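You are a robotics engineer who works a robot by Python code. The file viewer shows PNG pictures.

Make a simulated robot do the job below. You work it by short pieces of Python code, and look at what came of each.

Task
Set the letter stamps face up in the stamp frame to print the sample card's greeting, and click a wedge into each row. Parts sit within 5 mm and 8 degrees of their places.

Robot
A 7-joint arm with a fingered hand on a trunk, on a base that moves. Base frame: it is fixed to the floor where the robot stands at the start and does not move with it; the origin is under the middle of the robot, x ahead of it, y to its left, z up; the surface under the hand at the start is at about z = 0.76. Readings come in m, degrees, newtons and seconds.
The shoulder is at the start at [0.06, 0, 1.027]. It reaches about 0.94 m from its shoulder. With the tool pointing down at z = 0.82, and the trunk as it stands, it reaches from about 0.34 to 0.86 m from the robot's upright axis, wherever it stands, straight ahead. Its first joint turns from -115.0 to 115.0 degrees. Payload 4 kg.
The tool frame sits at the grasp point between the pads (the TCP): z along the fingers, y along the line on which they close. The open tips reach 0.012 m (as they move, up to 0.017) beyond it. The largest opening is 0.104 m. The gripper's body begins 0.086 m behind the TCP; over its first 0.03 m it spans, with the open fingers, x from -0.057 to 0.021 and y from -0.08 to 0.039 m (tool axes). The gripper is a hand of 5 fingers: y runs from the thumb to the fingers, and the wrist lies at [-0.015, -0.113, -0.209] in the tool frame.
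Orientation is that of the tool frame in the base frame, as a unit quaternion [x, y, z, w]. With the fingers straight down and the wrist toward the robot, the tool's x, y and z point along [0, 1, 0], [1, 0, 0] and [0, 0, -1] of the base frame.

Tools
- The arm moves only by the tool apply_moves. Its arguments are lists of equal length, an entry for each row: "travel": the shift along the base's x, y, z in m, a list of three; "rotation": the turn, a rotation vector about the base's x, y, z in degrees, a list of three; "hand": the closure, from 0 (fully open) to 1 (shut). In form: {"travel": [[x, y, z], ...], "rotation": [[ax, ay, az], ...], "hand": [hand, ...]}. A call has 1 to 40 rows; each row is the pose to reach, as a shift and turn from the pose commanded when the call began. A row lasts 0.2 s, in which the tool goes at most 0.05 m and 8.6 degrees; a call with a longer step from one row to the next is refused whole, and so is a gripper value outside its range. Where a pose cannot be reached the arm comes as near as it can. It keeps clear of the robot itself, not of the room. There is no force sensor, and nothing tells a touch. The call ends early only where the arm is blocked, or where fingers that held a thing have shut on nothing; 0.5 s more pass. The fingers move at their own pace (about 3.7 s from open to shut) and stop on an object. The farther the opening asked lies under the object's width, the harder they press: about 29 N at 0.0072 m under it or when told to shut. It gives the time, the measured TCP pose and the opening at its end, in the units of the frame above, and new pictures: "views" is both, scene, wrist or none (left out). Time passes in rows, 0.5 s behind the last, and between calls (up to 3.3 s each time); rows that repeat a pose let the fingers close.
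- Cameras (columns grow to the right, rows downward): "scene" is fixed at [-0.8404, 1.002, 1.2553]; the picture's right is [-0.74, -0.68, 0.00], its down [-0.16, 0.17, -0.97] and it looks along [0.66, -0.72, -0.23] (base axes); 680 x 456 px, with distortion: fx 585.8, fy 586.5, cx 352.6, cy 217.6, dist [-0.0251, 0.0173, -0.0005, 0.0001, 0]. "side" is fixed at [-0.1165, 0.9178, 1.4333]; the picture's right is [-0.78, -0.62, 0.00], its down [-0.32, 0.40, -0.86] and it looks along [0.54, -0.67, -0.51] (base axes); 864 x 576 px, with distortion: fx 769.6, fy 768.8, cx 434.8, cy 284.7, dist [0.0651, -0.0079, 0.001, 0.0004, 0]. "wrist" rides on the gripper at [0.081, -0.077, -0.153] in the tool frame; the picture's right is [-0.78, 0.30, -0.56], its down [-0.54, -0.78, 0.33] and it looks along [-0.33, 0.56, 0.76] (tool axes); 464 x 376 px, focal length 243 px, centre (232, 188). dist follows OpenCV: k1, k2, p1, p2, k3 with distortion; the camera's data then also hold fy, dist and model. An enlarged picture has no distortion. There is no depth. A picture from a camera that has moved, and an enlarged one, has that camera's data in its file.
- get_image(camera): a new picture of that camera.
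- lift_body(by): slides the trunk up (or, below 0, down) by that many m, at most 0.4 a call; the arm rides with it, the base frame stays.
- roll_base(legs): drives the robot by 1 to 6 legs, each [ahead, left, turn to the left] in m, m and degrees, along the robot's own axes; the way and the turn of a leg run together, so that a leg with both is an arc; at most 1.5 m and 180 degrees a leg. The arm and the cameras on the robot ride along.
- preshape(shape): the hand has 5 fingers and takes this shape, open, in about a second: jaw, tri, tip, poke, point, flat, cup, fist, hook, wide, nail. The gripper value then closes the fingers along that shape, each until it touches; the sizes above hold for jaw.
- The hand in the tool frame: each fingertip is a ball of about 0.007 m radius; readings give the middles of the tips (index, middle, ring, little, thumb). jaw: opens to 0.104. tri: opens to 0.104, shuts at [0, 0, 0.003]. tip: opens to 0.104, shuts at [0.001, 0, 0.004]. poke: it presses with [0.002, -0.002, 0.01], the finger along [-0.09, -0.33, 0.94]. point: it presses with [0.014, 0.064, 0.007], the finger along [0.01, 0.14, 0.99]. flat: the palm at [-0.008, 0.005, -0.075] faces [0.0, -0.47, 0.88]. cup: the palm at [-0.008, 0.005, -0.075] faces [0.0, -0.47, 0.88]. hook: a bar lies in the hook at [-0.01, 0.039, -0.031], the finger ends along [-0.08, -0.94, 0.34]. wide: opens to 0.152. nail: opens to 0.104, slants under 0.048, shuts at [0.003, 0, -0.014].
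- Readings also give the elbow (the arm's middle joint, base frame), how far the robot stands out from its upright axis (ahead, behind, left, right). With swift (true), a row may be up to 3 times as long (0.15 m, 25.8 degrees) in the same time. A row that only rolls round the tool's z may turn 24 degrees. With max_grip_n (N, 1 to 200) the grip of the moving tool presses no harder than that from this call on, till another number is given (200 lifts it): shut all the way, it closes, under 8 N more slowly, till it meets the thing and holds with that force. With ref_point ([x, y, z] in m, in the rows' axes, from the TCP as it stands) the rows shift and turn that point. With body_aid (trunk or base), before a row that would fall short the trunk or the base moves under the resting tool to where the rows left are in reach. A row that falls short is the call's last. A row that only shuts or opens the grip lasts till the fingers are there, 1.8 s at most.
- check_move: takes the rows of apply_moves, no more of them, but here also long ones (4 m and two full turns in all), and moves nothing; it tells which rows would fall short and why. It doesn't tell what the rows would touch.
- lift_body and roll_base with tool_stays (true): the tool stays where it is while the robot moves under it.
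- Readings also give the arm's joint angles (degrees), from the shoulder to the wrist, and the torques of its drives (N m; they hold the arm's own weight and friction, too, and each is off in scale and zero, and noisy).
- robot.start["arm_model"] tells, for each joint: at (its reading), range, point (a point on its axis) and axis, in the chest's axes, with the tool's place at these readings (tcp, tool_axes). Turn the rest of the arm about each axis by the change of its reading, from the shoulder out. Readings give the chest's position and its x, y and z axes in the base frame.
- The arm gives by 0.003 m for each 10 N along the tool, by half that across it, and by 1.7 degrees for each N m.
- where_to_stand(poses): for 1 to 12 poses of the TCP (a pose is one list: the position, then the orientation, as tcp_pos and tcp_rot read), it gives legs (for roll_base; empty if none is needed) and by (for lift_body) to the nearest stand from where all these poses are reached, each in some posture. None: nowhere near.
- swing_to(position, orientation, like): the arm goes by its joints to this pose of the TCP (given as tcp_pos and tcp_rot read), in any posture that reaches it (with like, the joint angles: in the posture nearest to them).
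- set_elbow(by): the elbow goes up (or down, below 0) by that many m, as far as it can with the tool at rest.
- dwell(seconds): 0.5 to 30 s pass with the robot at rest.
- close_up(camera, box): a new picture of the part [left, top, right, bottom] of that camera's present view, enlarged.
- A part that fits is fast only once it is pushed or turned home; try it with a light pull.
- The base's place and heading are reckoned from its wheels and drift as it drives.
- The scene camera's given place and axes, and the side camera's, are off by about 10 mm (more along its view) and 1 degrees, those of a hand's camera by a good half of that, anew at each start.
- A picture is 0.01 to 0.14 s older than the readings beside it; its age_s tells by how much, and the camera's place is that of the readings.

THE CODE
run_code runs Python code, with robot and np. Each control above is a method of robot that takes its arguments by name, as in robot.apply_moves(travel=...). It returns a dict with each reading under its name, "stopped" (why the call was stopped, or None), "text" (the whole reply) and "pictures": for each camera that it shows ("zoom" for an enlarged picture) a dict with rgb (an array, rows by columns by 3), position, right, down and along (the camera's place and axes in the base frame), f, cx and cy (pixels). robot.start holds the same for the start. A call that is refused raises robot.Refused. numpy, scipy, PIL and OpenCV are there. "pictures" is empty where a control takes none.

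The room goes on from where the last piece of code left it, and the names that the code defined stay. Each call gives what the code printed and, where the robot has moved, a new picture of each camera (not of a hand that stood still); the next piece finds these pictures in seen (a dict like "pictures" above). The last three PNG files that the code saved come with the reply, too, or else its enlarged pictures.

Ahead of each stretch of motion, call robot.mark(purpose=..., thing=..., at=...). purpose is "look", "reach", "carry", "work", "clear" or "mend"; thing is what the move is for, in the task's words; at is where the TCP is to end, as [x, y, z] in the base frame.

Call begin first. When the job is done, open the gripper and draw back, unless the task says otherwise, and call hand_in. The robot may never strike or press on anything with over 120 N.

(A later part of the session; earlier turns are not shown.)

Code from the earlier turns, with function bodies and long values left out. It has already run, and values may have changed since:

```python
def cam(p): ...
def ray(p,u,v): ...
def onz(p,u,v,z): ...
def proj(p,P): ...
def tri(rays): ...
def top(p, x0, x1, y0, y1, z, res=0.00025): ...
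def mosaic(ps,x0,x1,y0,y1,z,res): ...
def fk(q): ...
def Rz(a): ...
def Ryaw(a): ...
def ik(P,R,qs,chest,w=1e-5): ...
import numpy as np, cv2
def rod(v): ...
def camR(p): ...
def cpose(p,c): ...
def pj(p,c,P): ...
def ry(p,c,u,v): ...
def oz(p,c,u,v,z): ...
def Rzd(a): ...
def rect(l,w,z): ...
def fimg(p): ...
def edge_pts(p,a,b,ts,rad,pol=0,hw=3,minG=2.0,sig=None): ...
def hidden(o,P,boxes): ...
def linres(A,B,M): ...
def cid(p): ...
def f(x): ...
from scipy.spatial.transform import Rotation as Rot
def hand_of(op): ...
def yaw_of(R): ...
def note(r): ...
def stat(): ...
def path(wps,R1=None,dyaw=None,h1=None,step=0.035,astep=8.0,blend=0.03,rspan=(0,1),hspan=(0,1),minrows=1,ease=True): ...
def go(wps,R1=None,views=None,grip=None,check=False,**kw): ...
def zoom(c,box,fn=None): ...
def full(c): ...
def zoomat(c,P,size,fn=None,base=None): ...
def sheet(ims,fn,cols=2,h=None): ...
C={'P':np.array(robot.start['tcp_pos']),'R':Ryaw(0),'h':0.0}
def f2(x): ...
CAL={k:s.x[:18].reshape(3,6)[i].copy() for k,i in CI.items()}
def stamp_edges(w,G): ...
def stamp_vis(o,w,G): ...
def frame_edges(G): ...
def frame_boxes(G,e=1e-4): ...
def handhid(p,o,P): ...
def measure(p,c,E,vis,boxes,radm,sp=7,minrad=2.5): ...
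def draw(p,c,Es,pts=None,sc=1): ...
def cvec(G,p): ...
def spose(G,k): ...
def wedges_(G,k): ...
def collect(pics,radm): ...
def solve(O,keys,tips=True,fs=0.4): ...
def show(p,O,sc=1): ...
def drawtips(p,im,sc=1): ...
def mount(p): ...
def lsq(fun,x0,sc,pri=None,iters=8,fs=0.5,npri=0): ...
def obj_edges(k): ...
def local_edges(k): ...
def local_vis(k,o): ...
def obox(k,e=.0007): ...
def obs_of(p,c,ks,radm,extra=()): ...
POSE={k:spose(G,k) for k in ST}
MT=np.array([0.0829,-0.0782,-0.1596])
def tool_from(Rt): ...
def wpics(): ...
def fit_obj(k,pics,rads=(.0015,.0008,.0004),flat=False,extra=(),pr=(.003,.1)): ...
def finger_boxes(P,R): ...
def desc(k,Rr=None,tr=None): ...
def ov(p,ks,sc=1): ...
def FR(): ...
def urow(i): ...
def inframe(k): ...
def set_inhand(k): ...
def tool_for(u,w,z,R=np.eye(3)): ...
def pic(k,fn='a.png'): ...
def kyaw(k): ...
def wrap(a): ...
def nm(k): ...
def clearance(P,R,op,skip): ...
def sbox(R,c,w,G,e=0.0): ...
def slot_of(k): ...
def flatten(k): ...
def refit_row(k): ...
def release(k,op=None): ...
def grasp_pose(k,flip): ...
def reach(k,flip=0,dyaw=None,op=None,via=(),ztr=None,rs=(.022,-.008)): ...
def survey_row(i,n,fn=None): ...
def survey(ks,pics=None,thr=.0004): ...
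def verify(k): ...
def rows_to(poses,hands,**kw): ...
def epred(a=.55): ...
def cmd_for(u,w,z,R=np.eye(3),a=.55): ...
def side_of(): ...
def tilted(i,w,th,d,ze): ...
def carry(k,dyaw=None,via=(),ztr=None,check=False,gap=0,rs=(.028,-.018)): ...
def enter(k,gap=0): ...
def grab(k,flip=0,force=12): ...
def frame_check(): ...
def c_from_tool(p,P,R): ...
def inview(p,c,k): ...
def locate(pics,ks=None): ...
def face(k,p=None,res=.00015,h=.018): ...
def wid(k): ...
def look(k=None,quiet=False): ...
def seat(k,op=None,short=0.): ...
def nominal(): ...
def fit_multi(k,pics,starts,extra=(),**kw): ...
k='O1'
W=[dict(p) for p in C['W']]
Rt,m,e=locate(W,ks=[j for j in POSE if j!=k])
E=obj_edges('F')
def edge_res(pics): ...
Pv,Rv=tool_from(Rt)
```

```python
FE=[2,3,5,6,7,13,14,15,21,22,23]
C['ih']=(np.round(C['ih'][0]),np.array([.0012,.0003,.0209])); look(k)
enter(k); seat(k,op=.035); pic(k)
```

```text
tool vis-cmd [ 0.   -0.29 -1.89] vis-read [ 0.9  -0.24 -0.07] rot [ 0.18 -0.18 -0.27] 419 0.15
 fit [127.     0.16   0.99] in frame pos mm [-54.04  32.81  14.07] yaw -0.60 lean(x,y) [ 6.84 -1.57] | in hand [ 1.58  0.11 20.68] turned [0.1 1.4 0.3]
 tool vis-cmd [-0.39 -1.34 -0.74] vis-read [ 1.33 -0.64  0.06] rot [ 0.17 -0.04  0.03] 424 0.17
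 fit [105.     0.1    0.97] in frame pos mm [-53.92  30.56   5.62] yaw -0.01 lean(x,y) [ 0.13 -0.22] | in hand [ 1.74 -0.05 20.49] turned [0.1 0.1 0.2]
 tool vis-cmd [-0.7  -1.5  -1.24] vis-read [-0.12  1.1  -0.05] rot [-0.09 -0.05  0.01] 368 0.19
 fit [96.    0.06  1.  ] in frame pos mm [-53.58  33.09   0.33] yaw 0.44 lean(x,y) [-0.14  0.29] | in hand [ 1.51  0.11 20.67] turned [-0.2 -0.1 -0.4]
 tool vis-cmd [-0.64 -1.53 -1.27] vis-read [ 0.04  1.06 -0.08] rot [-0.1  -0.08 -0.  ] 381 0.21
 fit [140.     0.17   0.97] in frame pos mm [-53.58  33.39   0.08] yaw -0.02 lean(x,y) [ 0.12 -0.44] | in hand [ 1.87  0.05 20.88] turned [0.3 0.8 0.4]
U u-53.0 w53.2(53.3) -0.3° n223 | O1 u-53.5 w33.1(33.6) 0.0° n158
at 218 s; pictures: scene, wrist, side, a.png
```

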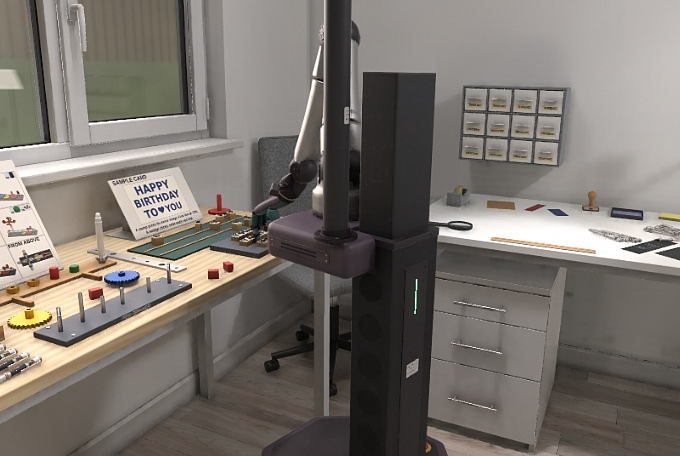

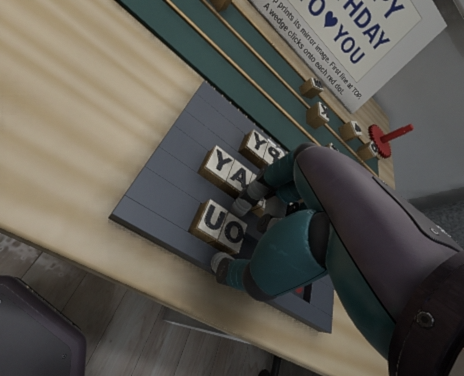

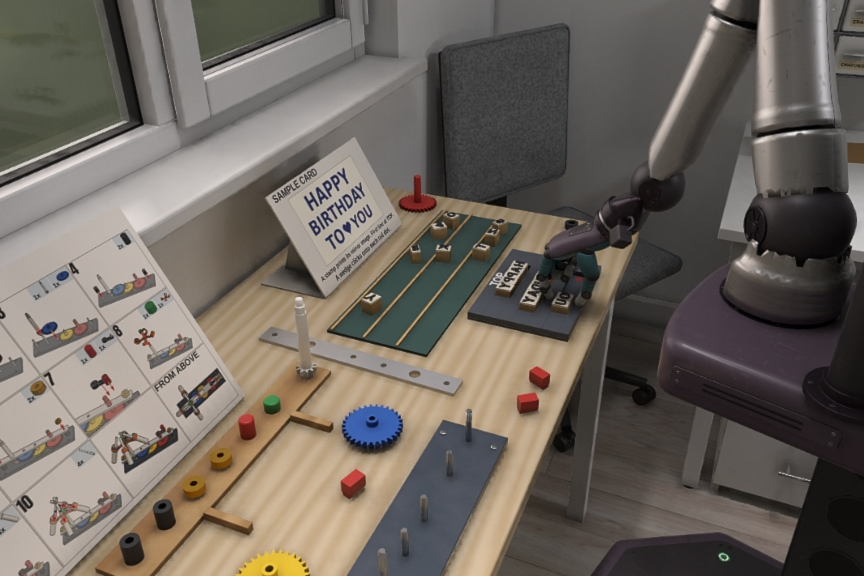

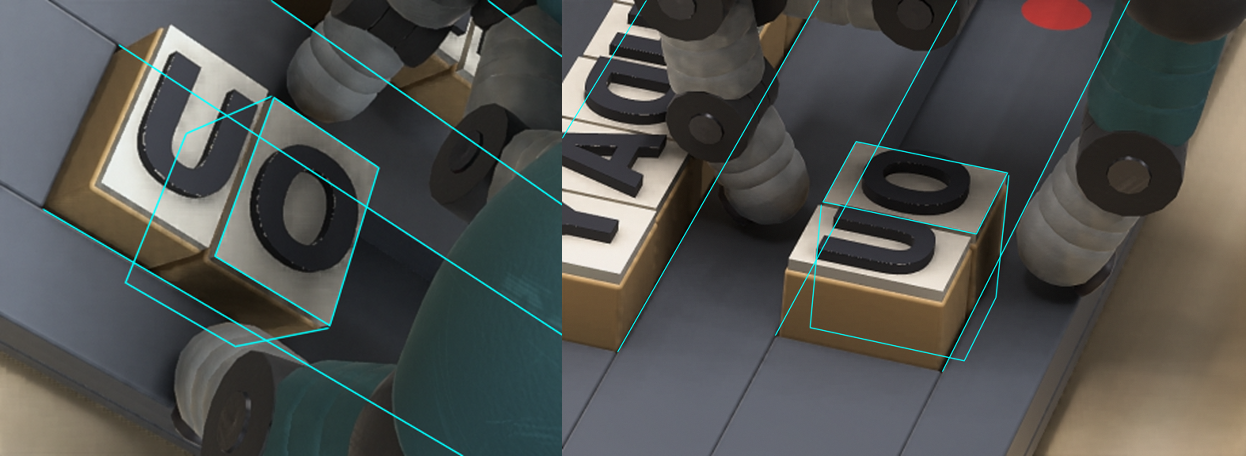

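```python
OPEN=.035; ZG=.0223
k='Y1'; reach(k,1,ztr=.85,rs=(.025,-.022)); survey_row(2,2); verify(k); grab(k,1); pic(k,'b.png'); carry(k,ztr=.845,gap=.001); pic(k)
```

```text
t 222.5 P [0.611  0.1658 0.8102] err mm [-2.   0.  -0.5] yaw -87.71 rot err [-0.12  0.23 -0.03] open 0.0359 q [-26.7, 59.4, 1.7, 62.6, 144.9, -78.7, -51.0] chest z 1.0276
 tool vis-cmd [-1.29 -0.94 -1.29] vis-read [ 0.71 -0.99 -0.76] rot [-0.16  0.09 -0.01] 240 0.13
 clearance (np.float64(127.5), 'E') [0.0005, 0.024, 0.0043] [0.0007, -0.025, 0.0031]
U u-53.1 w53.2(53.3) -0.2° n118 | O1 u-53.5 w33.1(33.6) -0.2° n74
 target Y1 moved [0. 0.] -0.2 deg [252.     0.17   0.74]
grip 0.0235 [0.0011, 0.0169, 0.0032] [0.0003, -0.0191, 0.0021]
 tool vis-cmd [ 0.48 -0.41 -0.21] vis-read [ 0.55 -0.8  -0.13] rot [-0.11  0.12  0.21] 64 0.17
 fit [216.     0.67   0.61] in frame pos mm [230.99 158.35   1.93] yaw 77.90 lean(x,y) [-0.29  0.35] | in hand [ 0.11  0.04 22.03] turned [-0.2  0.5 -1.2]
t 228.2 P [ 0.3786 -0.0534  0.8048] err mm [-1.4  1.6  1.6] yaw -164.29 rot err [-0.    0.13  0.  ] open 0.0225 q [24.2, 37.8, 26.9, 110.7, 155.1, -67.7, 2.4] chest z 1.027
 tool vis-cmd [ 0.21 -0.09  1.52] vis-read [ 1.63 -1.72 -0.12] rot [-0.05  0.03  0.07] 792 0.19
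 fit [130.     0.28   0.82] in frame pos mm [-51.55   7.77  16.2 ] yaw -1.01 lean(x,y) [-6.62  0.79] | in hand [ 0.86 -0.04 22.23] turned [-0.3  0.8  1.1]
 aim u -53.22 w 12.41 (touch 11.94)
at 228 s; pictures: scene, wrist, side, b.png, a.png
```

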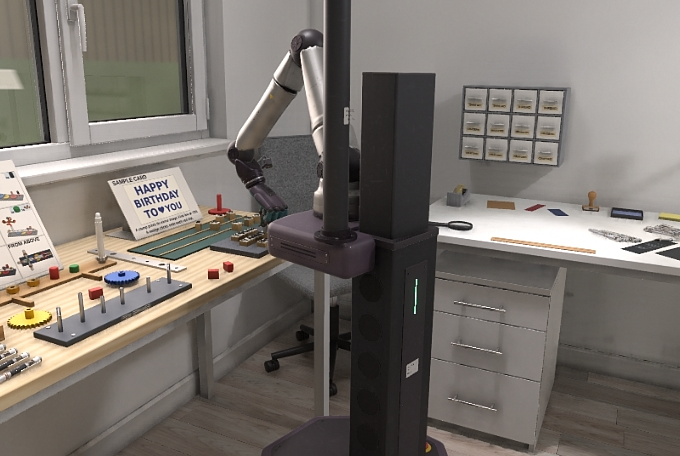

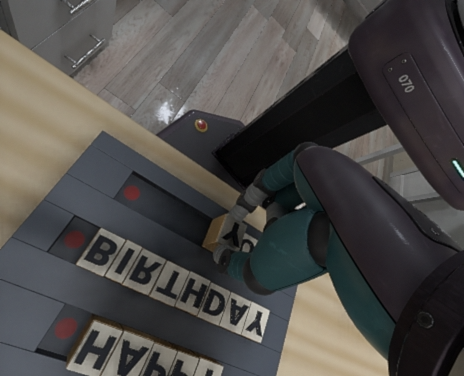

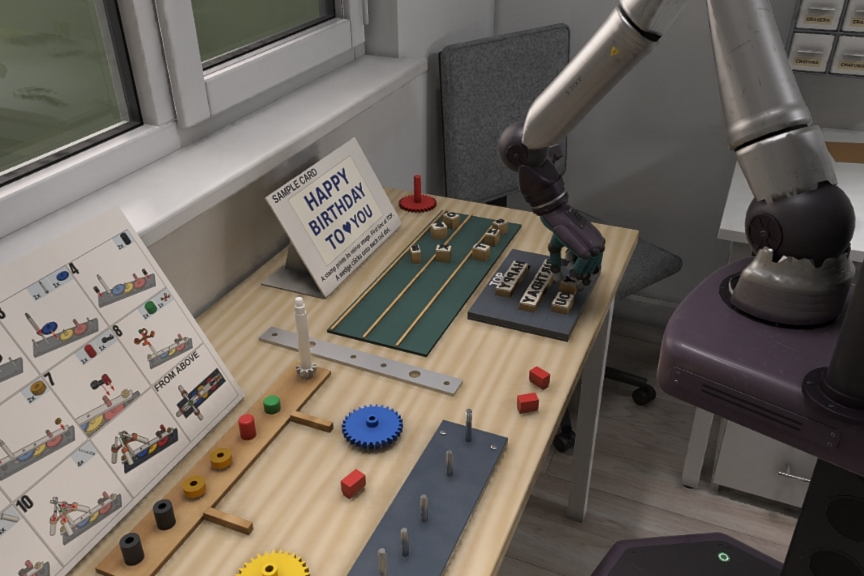

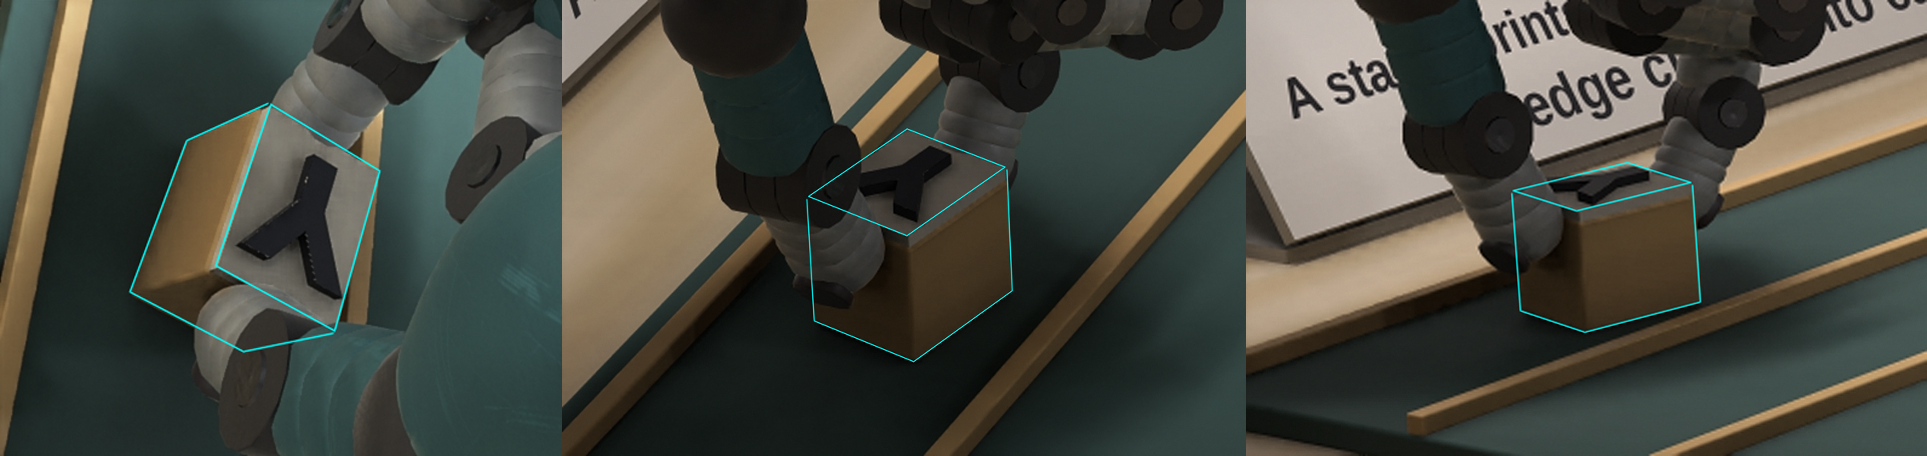

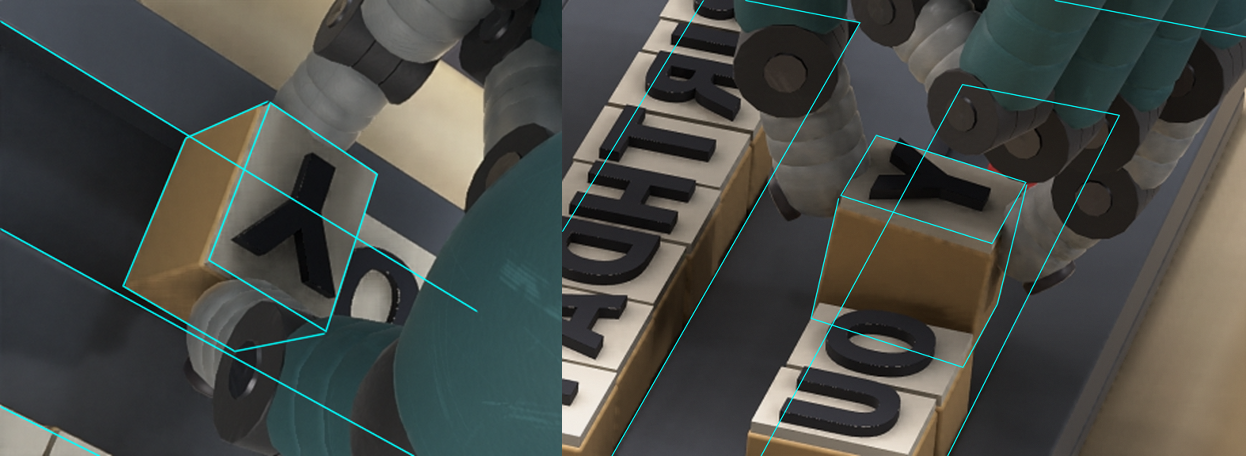

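```python
enter(k); seat(k); pic(k)
cs=zoom('side',[250,125,440,305]); cc=zoom('scene',[95,160,235,250]); sheet([cs,cc],'b.png',2,h=576)
sp=robot.start['pictures']['side']; sc_=robot.start['pictures']['scene']
for a,b in (((354,139),(179,167)),((265,199),(109,182)),((325,298),(136,241)),((400,222),(203,215))):
    print(tri([ry(sp,CAL['side'],*a),ry(sc_,CAL['scene'],*b)]))
P,R=grasp_pose('He',0); print(P,P+R@MT,P+R@[-.015,-.113,-.209],clearance(P,R,.035,'He'))
```

```text
tool vis-cmd [ 0.61 -0.74  0.16] vis-read [ 2.06 -0.94  0.02] rot [ 0.04  0.01 -0.07] 802 0.13
 fit [119.     0.12   0.95] in frame pos mm [-52.8    9.05   4.4 ] yaw 0.41 lean(x,y) [-0.17  0.34] | in hand [ 0.88  0.01 22.29] turned [ 0.1  0.4 -0.5]
 tool vis-cmd [ 0.83  0.   -0.35] vis-read [ 0.5  -0.89  0.32] rot [ 0.05  0.21 -0.11] 811 0.14
 fit [79.    0.06  1.  ] in frame pos mm [-52.66  12.99   0.27] yaw -0.10 lean(x,y) [0.11 0.18] | in hand [ 0.99  0.12 22.32] turned [0.1 0.3 0. ]
 tool vis-cmd [ 0.95  0.84 -0.74] vis-read [ 1.41 -1.55 -0.27] rot [ 0.06  0.21 -0.12] 820 0.13
 fit [133.     0.12   0.96] in frame pos mm [-52.71  12.99  -0.01] yaw -0.19 lean(x,y) [0.11 0.11] | in hand [ 1.76  0.52 22.19] turned [-0.  -0.1  0.1]
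U u-53.0 w53.7(53.3) -0.5° n88 | O1 u-53.5 w33.4(33.6) -0.0° n74 | Y1 u-52.7 w13.0(12.4) -0.2° n171
(array([ 0.8792, -0.085 ,  0.9256]), [np.float64(0.0020136077249697446), np.float64(0.002013607724969857)])
(array([0.8097, 0.1955, 0.9209]), [np.float64(0.0027982578653145402), np.float64(0.002798257865314341)])
(array([0.7094, 0.177 , 0.7589]), [np.float64(0.0005706785012468795), np.float64(0.0005706785012468803)])
(array([ 0.7826, -0.1033,  0.7723]), [np.float64(0.003349600557943584), np.float64(0.003349600557943706)])
[ 0.6893 -0.1045  0.7897] [ 0.8007 -0.0803  0.9493] [0.7348 0.0001 0.9987] (np.float64(12.4), 'O2')
at 232 s; pictures: scene, wrist, side, a.png, b.png
```

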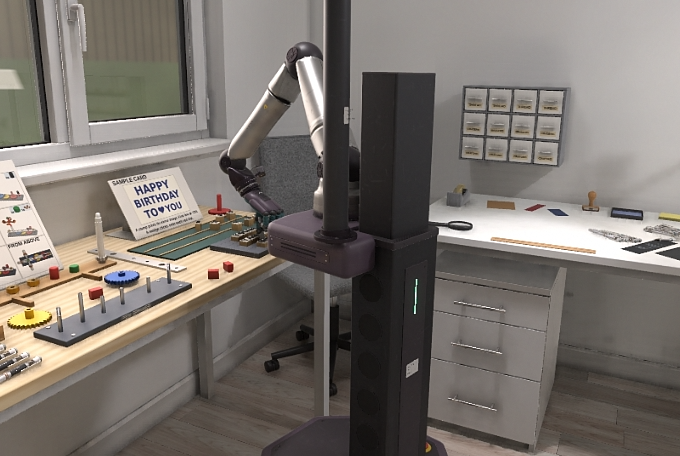

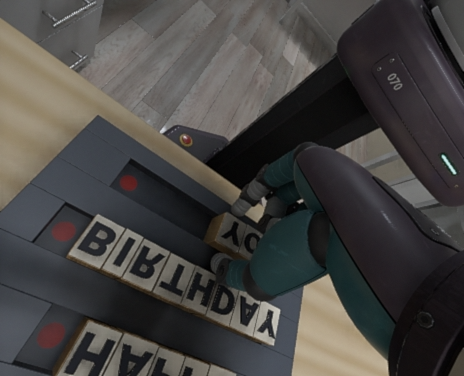

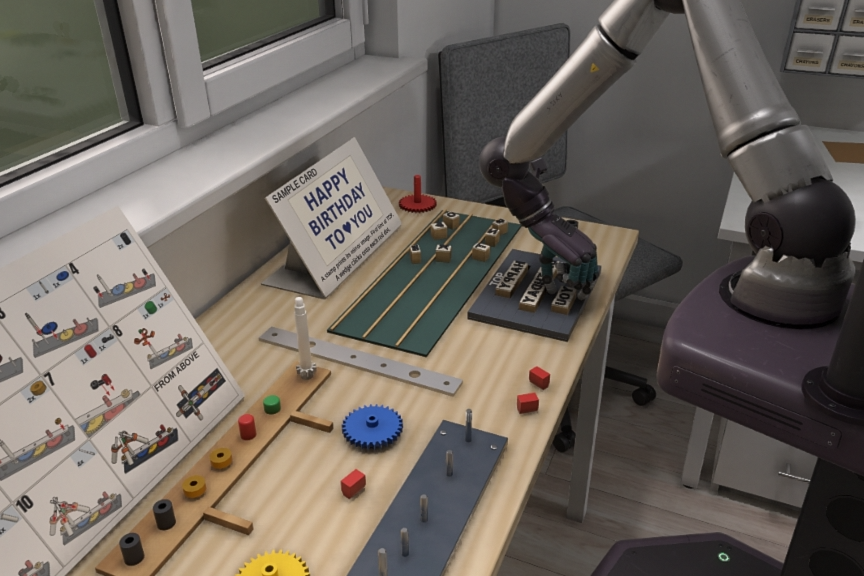

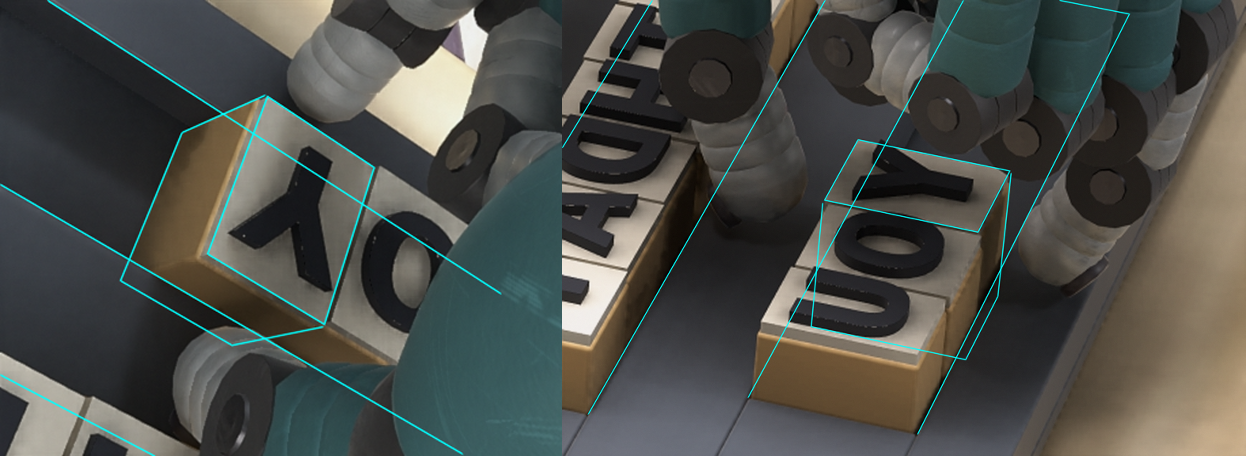

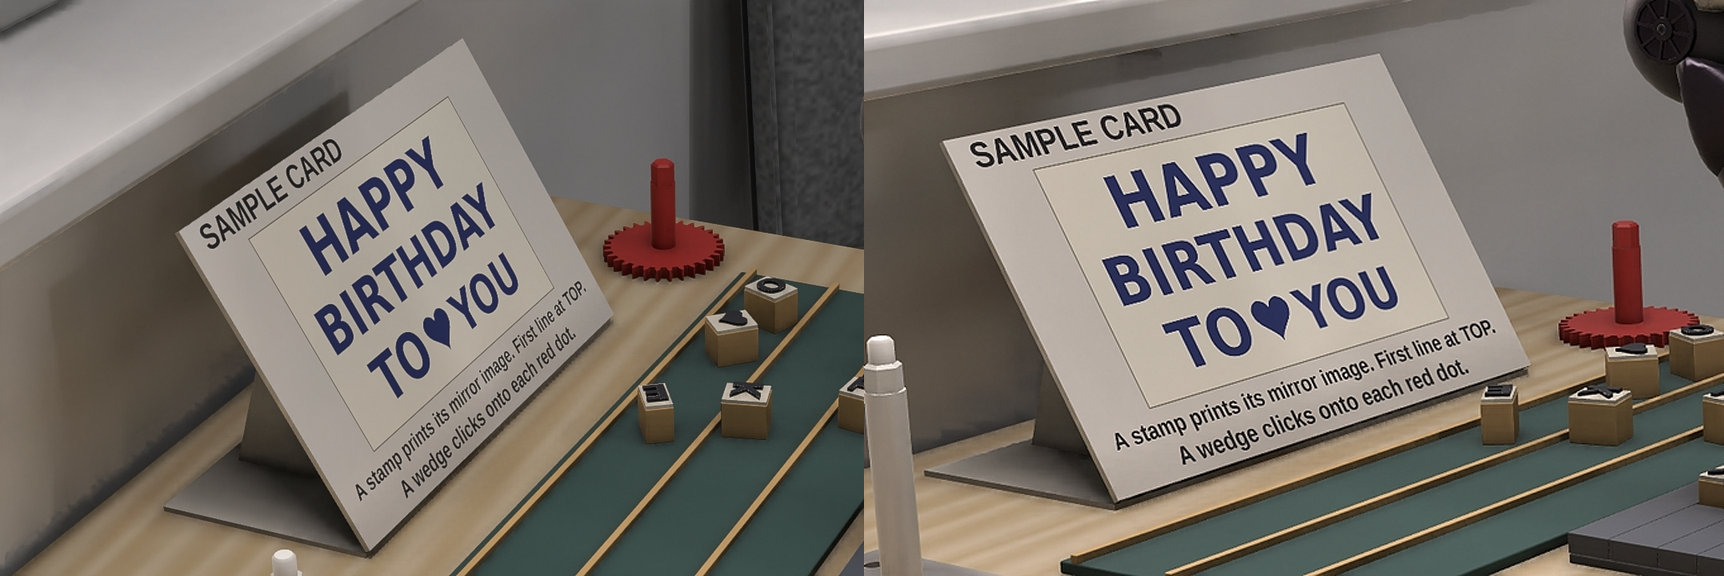

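```python
k='He'; P,R=grasp_pose(k,0); RF,tF=FR(); Pp=tF+RF@[urow(2),slot_of(k)[1],.022]; up=np.array([0,0,.05])
P2,R2=grasp_pose('O2',0)
seq=[(C['P']+up,C['R']),(P+up,R),(P,R),(P+up,R),((P+Pp)/2+up,Ryaw(-53)),(Pp+up,Ryaw(15.7)),(Pp,Ryaw(15.7)),(Pp+up,Ryaw(15.7)),(P2+up,R2),(P2,R2)]
t=rows_to(seq,[C['h']]*len(seq),check=True)['text'].split('\n')[0]; print(t)
if t.startswith('every'):
    reach(k,0,ztr=.85,rs=(.025,-.022)); survey_row(2,3); verify(k); pic(k)
```

```text
every row is in reach
t 235.7 P [ 0.6889 -0.1049  0.8097] err mm [-0.4 -0.4 -1. ] yaw -120.96 rot err [-0.55  0.15  0.1 ] open 0.0351 q [7.3, 76.2, 27.7, 32.4, 123.4, -99.1, -49.8] chest z 1.028
 tool vis-cmd [ 0.25  0.23 -0.38] vis-read [0.67 0.65 0.65] rot [-0.31  0.18 -0.02] 407 0.24
 clearance (np.float64(12.4), 'O2') [0.0002, 0.0244, 0.0039] [0.001, -0.0253, 0.0026]
U u-53.1 w53.6(53.3) -0.4° n117 | O1 u-53.5 w33.4(33.6) -0.3° n57 | Y1 u-52.7 w12.9(12.4) -0.4° n57
 target He moved [-0.  0.] -0.1 deg [266.     0.23   0.84]
at 236 s; pictures: scene, wrist, side, a.png
```

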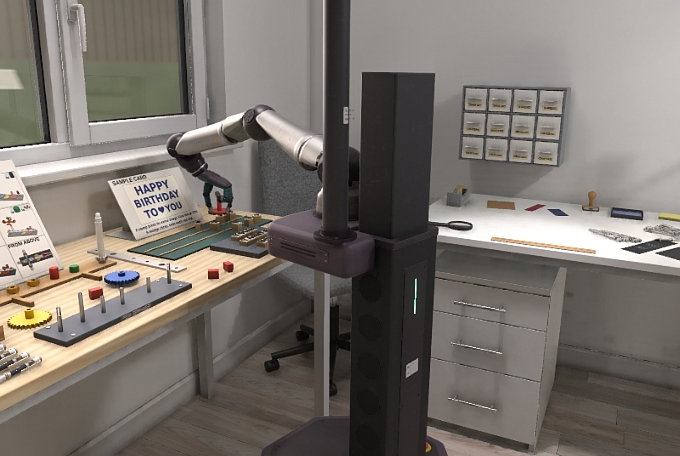

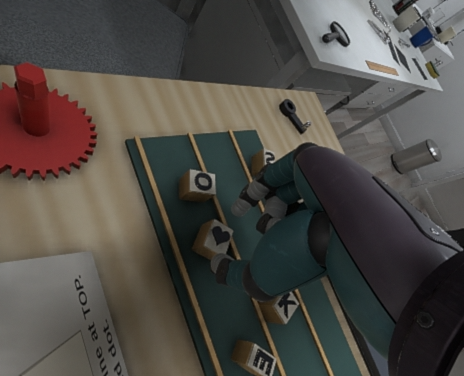

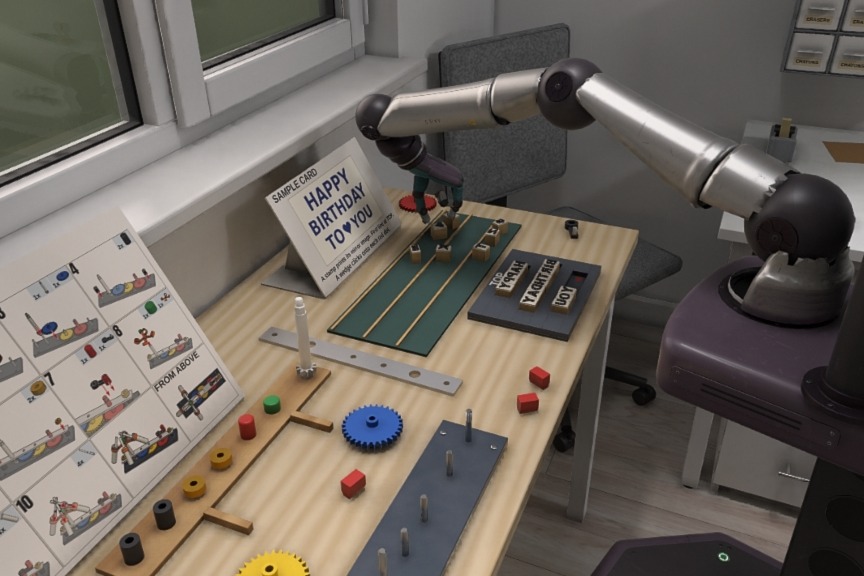

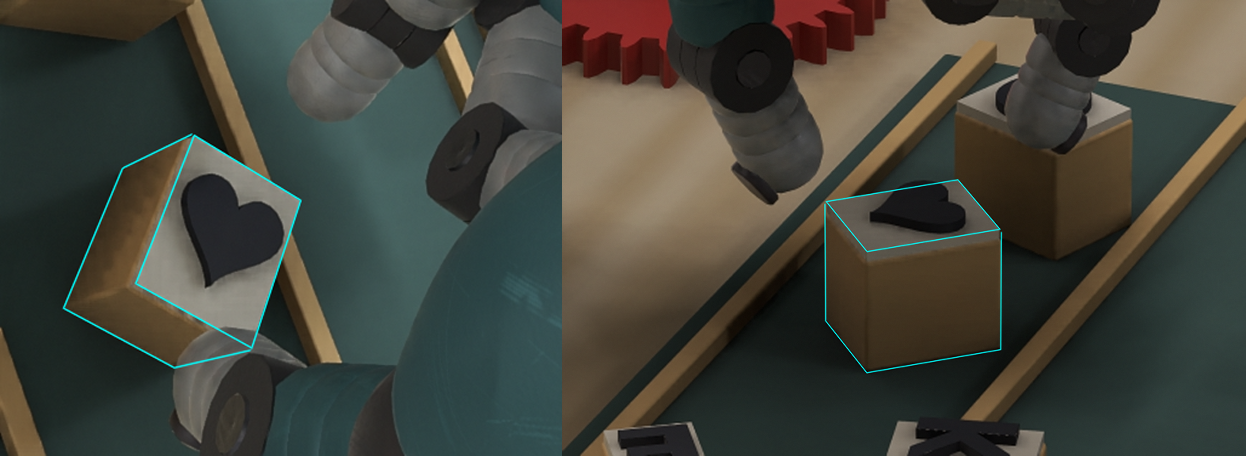

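```python
grab(k,0); carry(k,ztr=.85,gap=.001,rs=(.028,-.028)); pic(k)
```

```text
grip 0.0209 [0.0009, 0.016, 0.0044] [0.0006, -0.0183, 0.0027]
 tool vis-cmd [ 1.04 -0.3  -1.12] vis-read [ 0.25  0.47 -0.34] rot [-0.32  0.13  0.09] 226 0.15
 fit [202.     0.53   0.73] in frame pos mm [ 231.04 -122.4     1.48] yaw -135.54 lean(x,y) [ 0.74 -0.23] | in hand [-0.11 -0.54 21.07] turned [-0.  -0.7 -1.2]
t 243.0 P [ 0.3881 -0.074   0.805 ] err mm [-1.   0.   2.9] yaw 15.65 rot err [ 0.16 -0.1  -0.08] open 0.0209 q [72.0, 36.0, 53.2, 134.5, 84.5, -6.9, -131.8] chest z 1.0272
 tool vis-cmd [-1.57  0.53  0.75] vis-read [-0.55  0.48 -2.11] rot [ 0.23 -0.13 -0.05] 755 0.19
 fit [134.     0.19   0.98] in frame pos mm [-55.13 -10.33  15.24] yaw -1.10 lean(x,y) [ 6.89 -0.86] | in hand [ 0.64 -0.37 21.44] turned [0.1 0.7 1.1]
 aim u -53.22 w -9.28 (touch -8.75)
at 243 s; pictures: scene, wrist, side, a.png
```

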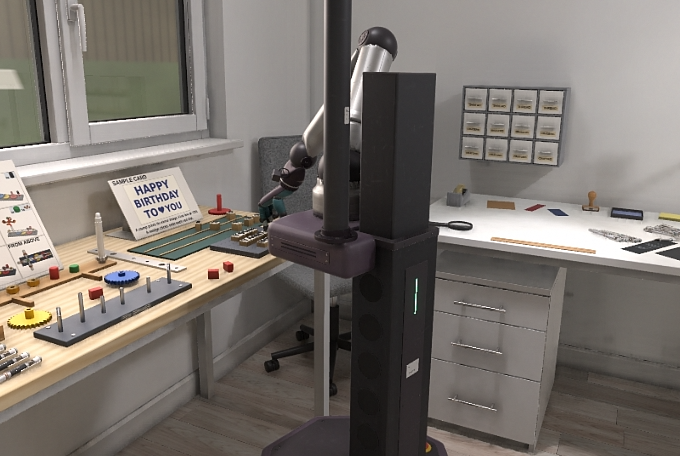

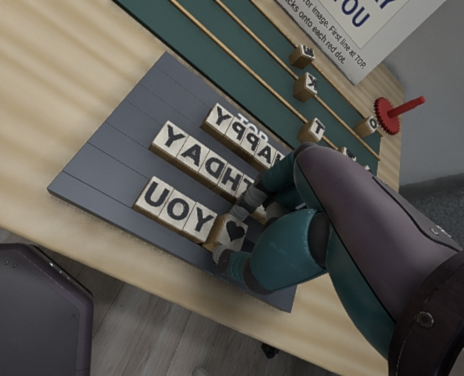

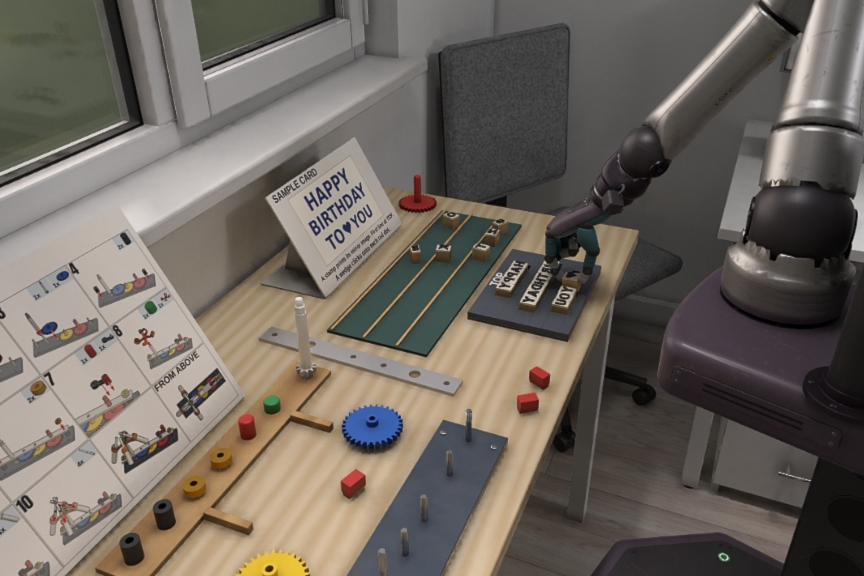

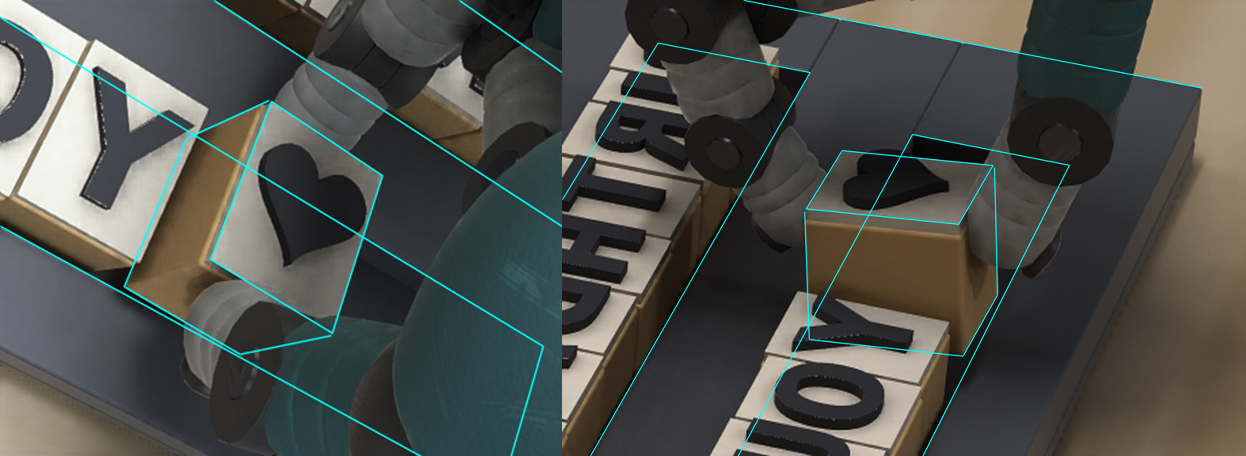

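```python
def enter(k,gap=0,fine=False):
    i,w,w2=slot_of(k); assert C['q'][0]>50 and C['q'][2]>.55; w2-=gap
    R,t=inframe(k); assert abs(t[0]-urow(i))<.005 and np.degrees(Rot.from_matrix(R).magnitude())<11
    S=((7,1.8,11),(7,1.6,8.6),(6.3,.3,8),(4.8,0,7.5),(3.2,0,6.8),(1.6,.3,5.9),(0,.6,5)) if fine else ((7,1.8,11),(7,1.6,8.4),(6.5,0,7.8),(3.3,0,6.8),(0,.6,5))
    rows_to([cmd_for(*tilted(i,w2-.0025,*a)) for a in S],[1]*len(S)); look(k)
    R,t=inframe(k); assert t[2]<.007 and np.degrees(Rot.from_matrix(R).magnitude())<3.5,'not in'
enter(k,fine=True); stat(); seat(k); pic(k)
```

```text
tool vis-cmd [-0.46 -0.41 -0.37] vis-read [ 0.92 -0.34  0.31] rot [ 0.13 -0.07  0.06] 748 0.21
 fit [113.     0.11   0.97] in frame pos mm [-52.95 -11.75   4.31] yaw 0.33 lean(x,y) [ 0.07 -0.01] | in hand [ 0.53 -0.46 21.49] turned [ 0.1 -0.  -0.3]
t 244.9 P [ 0.3866 -0.0742  0.7919] err mm [-1.4 -0.1 -0.7] yaw 16.93 rot err [ 0.04 -0.12  0.12] open 0.0209 q [86.2, 53.3, 64.8, 137.7, 54.7, -18.4, -117.4] chest z 1.0272
 tool vis-cmd [-0.53 -1.07 -0.19] vis-read [1.14 0.03 0.86] rot [ 0.1   0.09 -0.15] 746 0.2
 fit [101.     0.07   1.  ] in frame pos mm [-53.64  -9.53   0.83] yaw -0.10 lean(x,y) [ 0.1  -0.12] | in hand [ 0.59 -0.51 21.41] turned [-0.   0.1 -0.1]
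 tool vis-cmd [-0.65 -0.84 -0.01] vis-read [ 1.21 -0.03  0.94] rot [ 0.1   0.08 -0.13] 743 0.19
 fit [147.     0.12   0.99] in frame pos mm [-53.71  -9.33   0.01] yaw 0.08 lean(x,y) [ 0.25 -0.25] | in hand [ 0.55 -0.52 22.4 ] turned [ 0.1  0.1 -0.2]
U u-53.0 w53.5(53.3) -0.3° n148 | O1 u-53.5 w34.0(33.6) -0.1° n137 | Y1 u-52.7 w12.9(12.4) -0.1° n201 | He u-53.6 w-9.5(-9.3) 0.1° n167
at 247 s; pictures: scene, wrist, side, a.png
```

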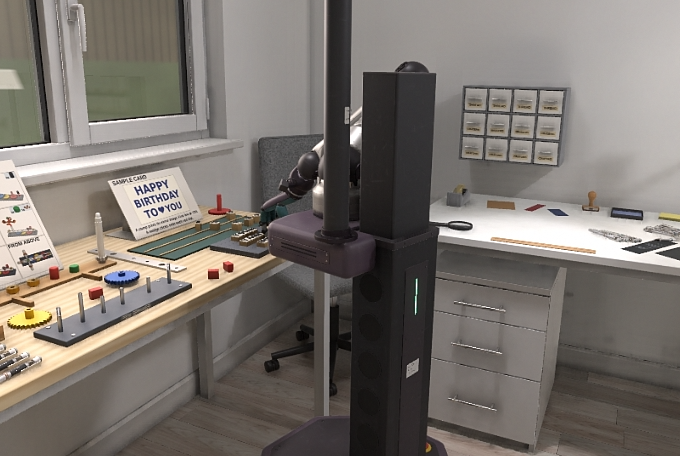

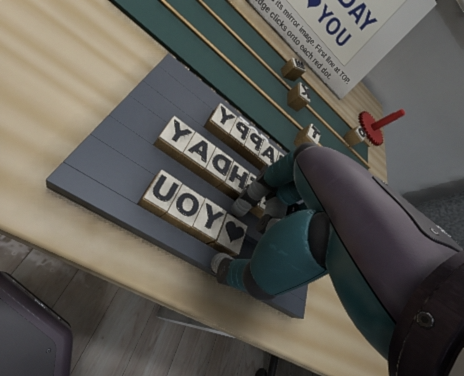

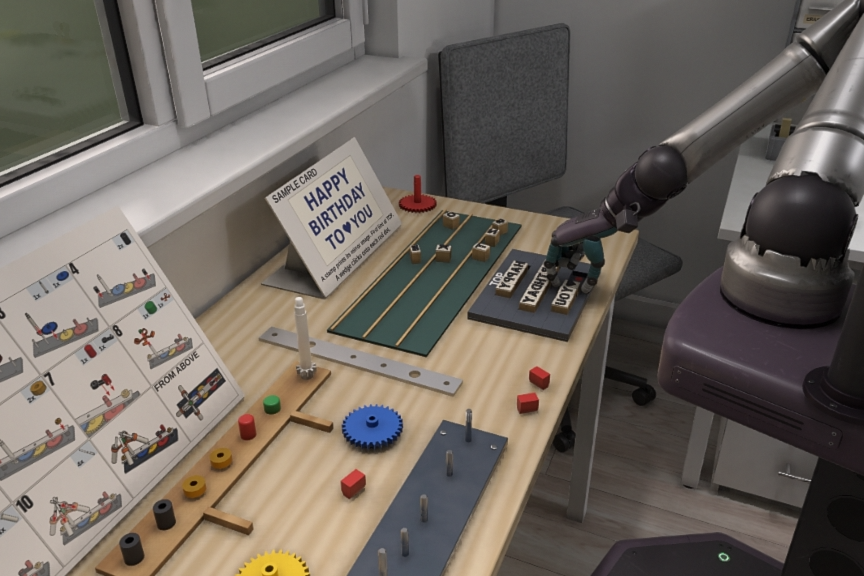

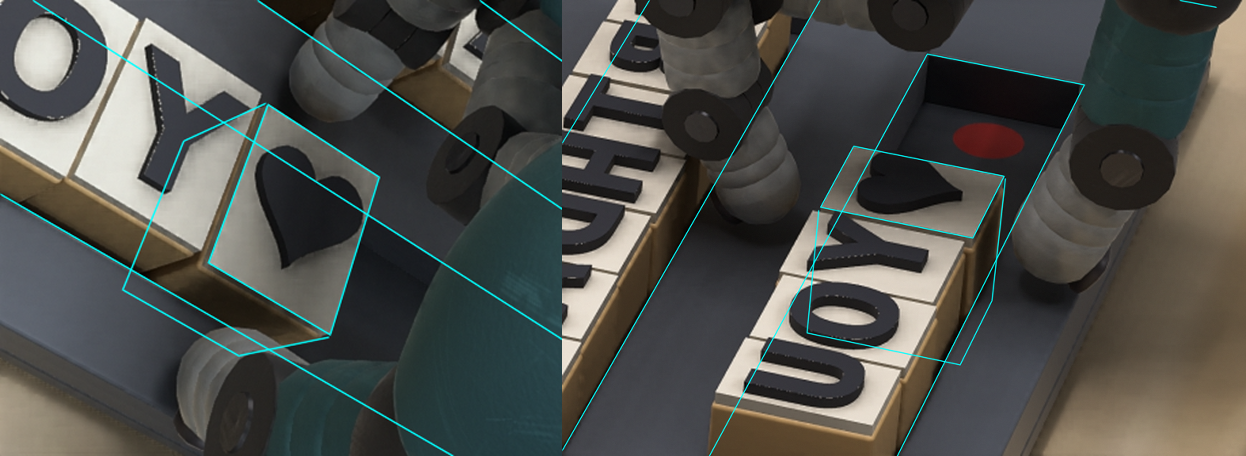

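```python
Pp,_=tri([ry(cs,CAL['side'],662,161),ry(cc,CAL['scene'],(1626-864)/1.263,223/1.263)]); print(Pp,_); assert Pp[0]>.80
k='O2'; reach(k,0,ztr=.845); survey_row(2,4); verify(k); grab(k,0); carry(k,gap=.001,ztr=.845); pic(k,'b.png'); enter(k,fine=abs(C['r']['joint angles'][4])>45); seat(k); pic(k)
```

```text
[ 0.8229 -0.2013  0.8257] [np.float64(1.8924715697699253e-05), np.float64(1.89247156974675e-05)]
t 250.7 P [ 0.6987 -0.1542  0.809 ] err mm [-0.6  1.3 -1.7] yaw -5.91 rot err [-0.01 -0.16 -0.04] open 0.0335 q [7.9, 53.0, -14.4, 77.6, 53.0, 19.7, -52.8] chest z 1.0293
 tool vis-cmd [ 0.19  1.   -1.27] vis-read [ 0.83 -0.3   0.46] rot [ 0.03 -0.21 -0.18] 231 0.1
 clearance (np.float64(47.8), 'S') [-0.0001, 0.0261, 0.0041] [-0.0003, -0.0245, 0.0031]
U u-53.0 w53.5(53.3) -0.2° n99 | O1 u-53.5 w34.0(33.6) -0.1° n53 | Y1 u-52.7 w12.9(12.4) -0.4° n57 | He u-53.6 w-9.4(-9.3) -0.1° n78
 target O2 moved [0. 0.] -0.0 deg [263.     0.13   0.86]
grip 0.0197 [0.001, 0.0158, 0.0041] [0.0001, -0.0189, 0.0029]
 tool vis-cmd [-0.6   0.39 -1.77] vis-read [-0.51 -0.32 -0.6 ] rot [ 0.13 -0.2  -0.23] 76 0.24
 fit [229.     0.31   0.63] in frame pos mm [ 225.29 -172.59    1.07] yaw -19.55 lean(x,y) [-0.4 -0.5] | in hand [ 1.23 -0.47 21.32] turned [-0.   0.5 -2.3]
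t 256.4 P [ 0.3942 -0.0966  0.802 ] err mm [-1.1 -0.3 -0.4] yaw 15.65 rot err [ 0.11  0.22 -0.08] open 0.0197 q [42.0, 25.8, 15.4, 131.4, 82.4, 14.2, -124.4] chest z 1.0275
 tool vis-cmd [-0.65 -0.6  -0.75] vis-read [ 0.47 -0.29 -0.35] rot [ 0.17  0.17 -0.04] 992 0.18
 fit [140.     0.17   0.99] in frame pos mm [-54.94 -33.82  13.85] yaw -0.00 lean(x,y) [ 6.73 -1.1 ] | in hand [ 1.57 -0.58 21.63] turned [-0.4  0.9 -0. ]
 aim u -53.22 w -30.76 (touch -30.87)
 tool vis-cmd [-0.11  0.13 -0.48] vis-read [-0.26 -0.7  -0.07] rot [ 0.05 -0.1  -0.03] 999 0.19
 fit [108.     0.09   0.94] in frame pos mm [-52.73 -32.61   5.08] yaw -0.13 lean(x,y) [-0.18  0.09] | in hand [ 1.59 -0.67 21.62] turned [-0.  -0.   0.1]
 tool vis-cmd [-0.57 -0.35 -0.47] vis-read [ 0.48 -0.84  0.18] rot [-0.03 -0.11 -0.23] 998 0.27
 fit [68.    0.09  0.92] in frame pos mm [-53.39 -30.99   0.06] yaw -0.17 lean(x,y) [-0.16  0.3 ] | in hand [ 1.25 -0.41 22.09] turned [-0.1 -0.2 -0. ]
 tool vis-cmd [-0.47 -0.08 -0.46] vis-read [ 0.49 -0.88  0.19] rot [-0.04 -0.14 -0.17] 999 0.29
 fit [99.    0.18  0.95] in frame pos mm [-53.14 -30.77  -0.16] yaw -0.17 lean(x,y) [0.29 0.11] | in hand [ 1.25 -0.34 22.32] turned [0.5 0.2 0.1]
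U u-53.0 w53.6(53.3) -0.0° n86 | O1 u-53.5 w33.9(33.6) -0.1° n115 | Y1 u-52.7 w12.8(12.4) -0.1° n159 | He u-53.5 w-9.1(-9.3) -0.1° n221 | O2 u-53.1 w-30.6(-30.8) -0.0° n141
at 261 s; pictures: scene, wrist, side, b.png, a.png
```

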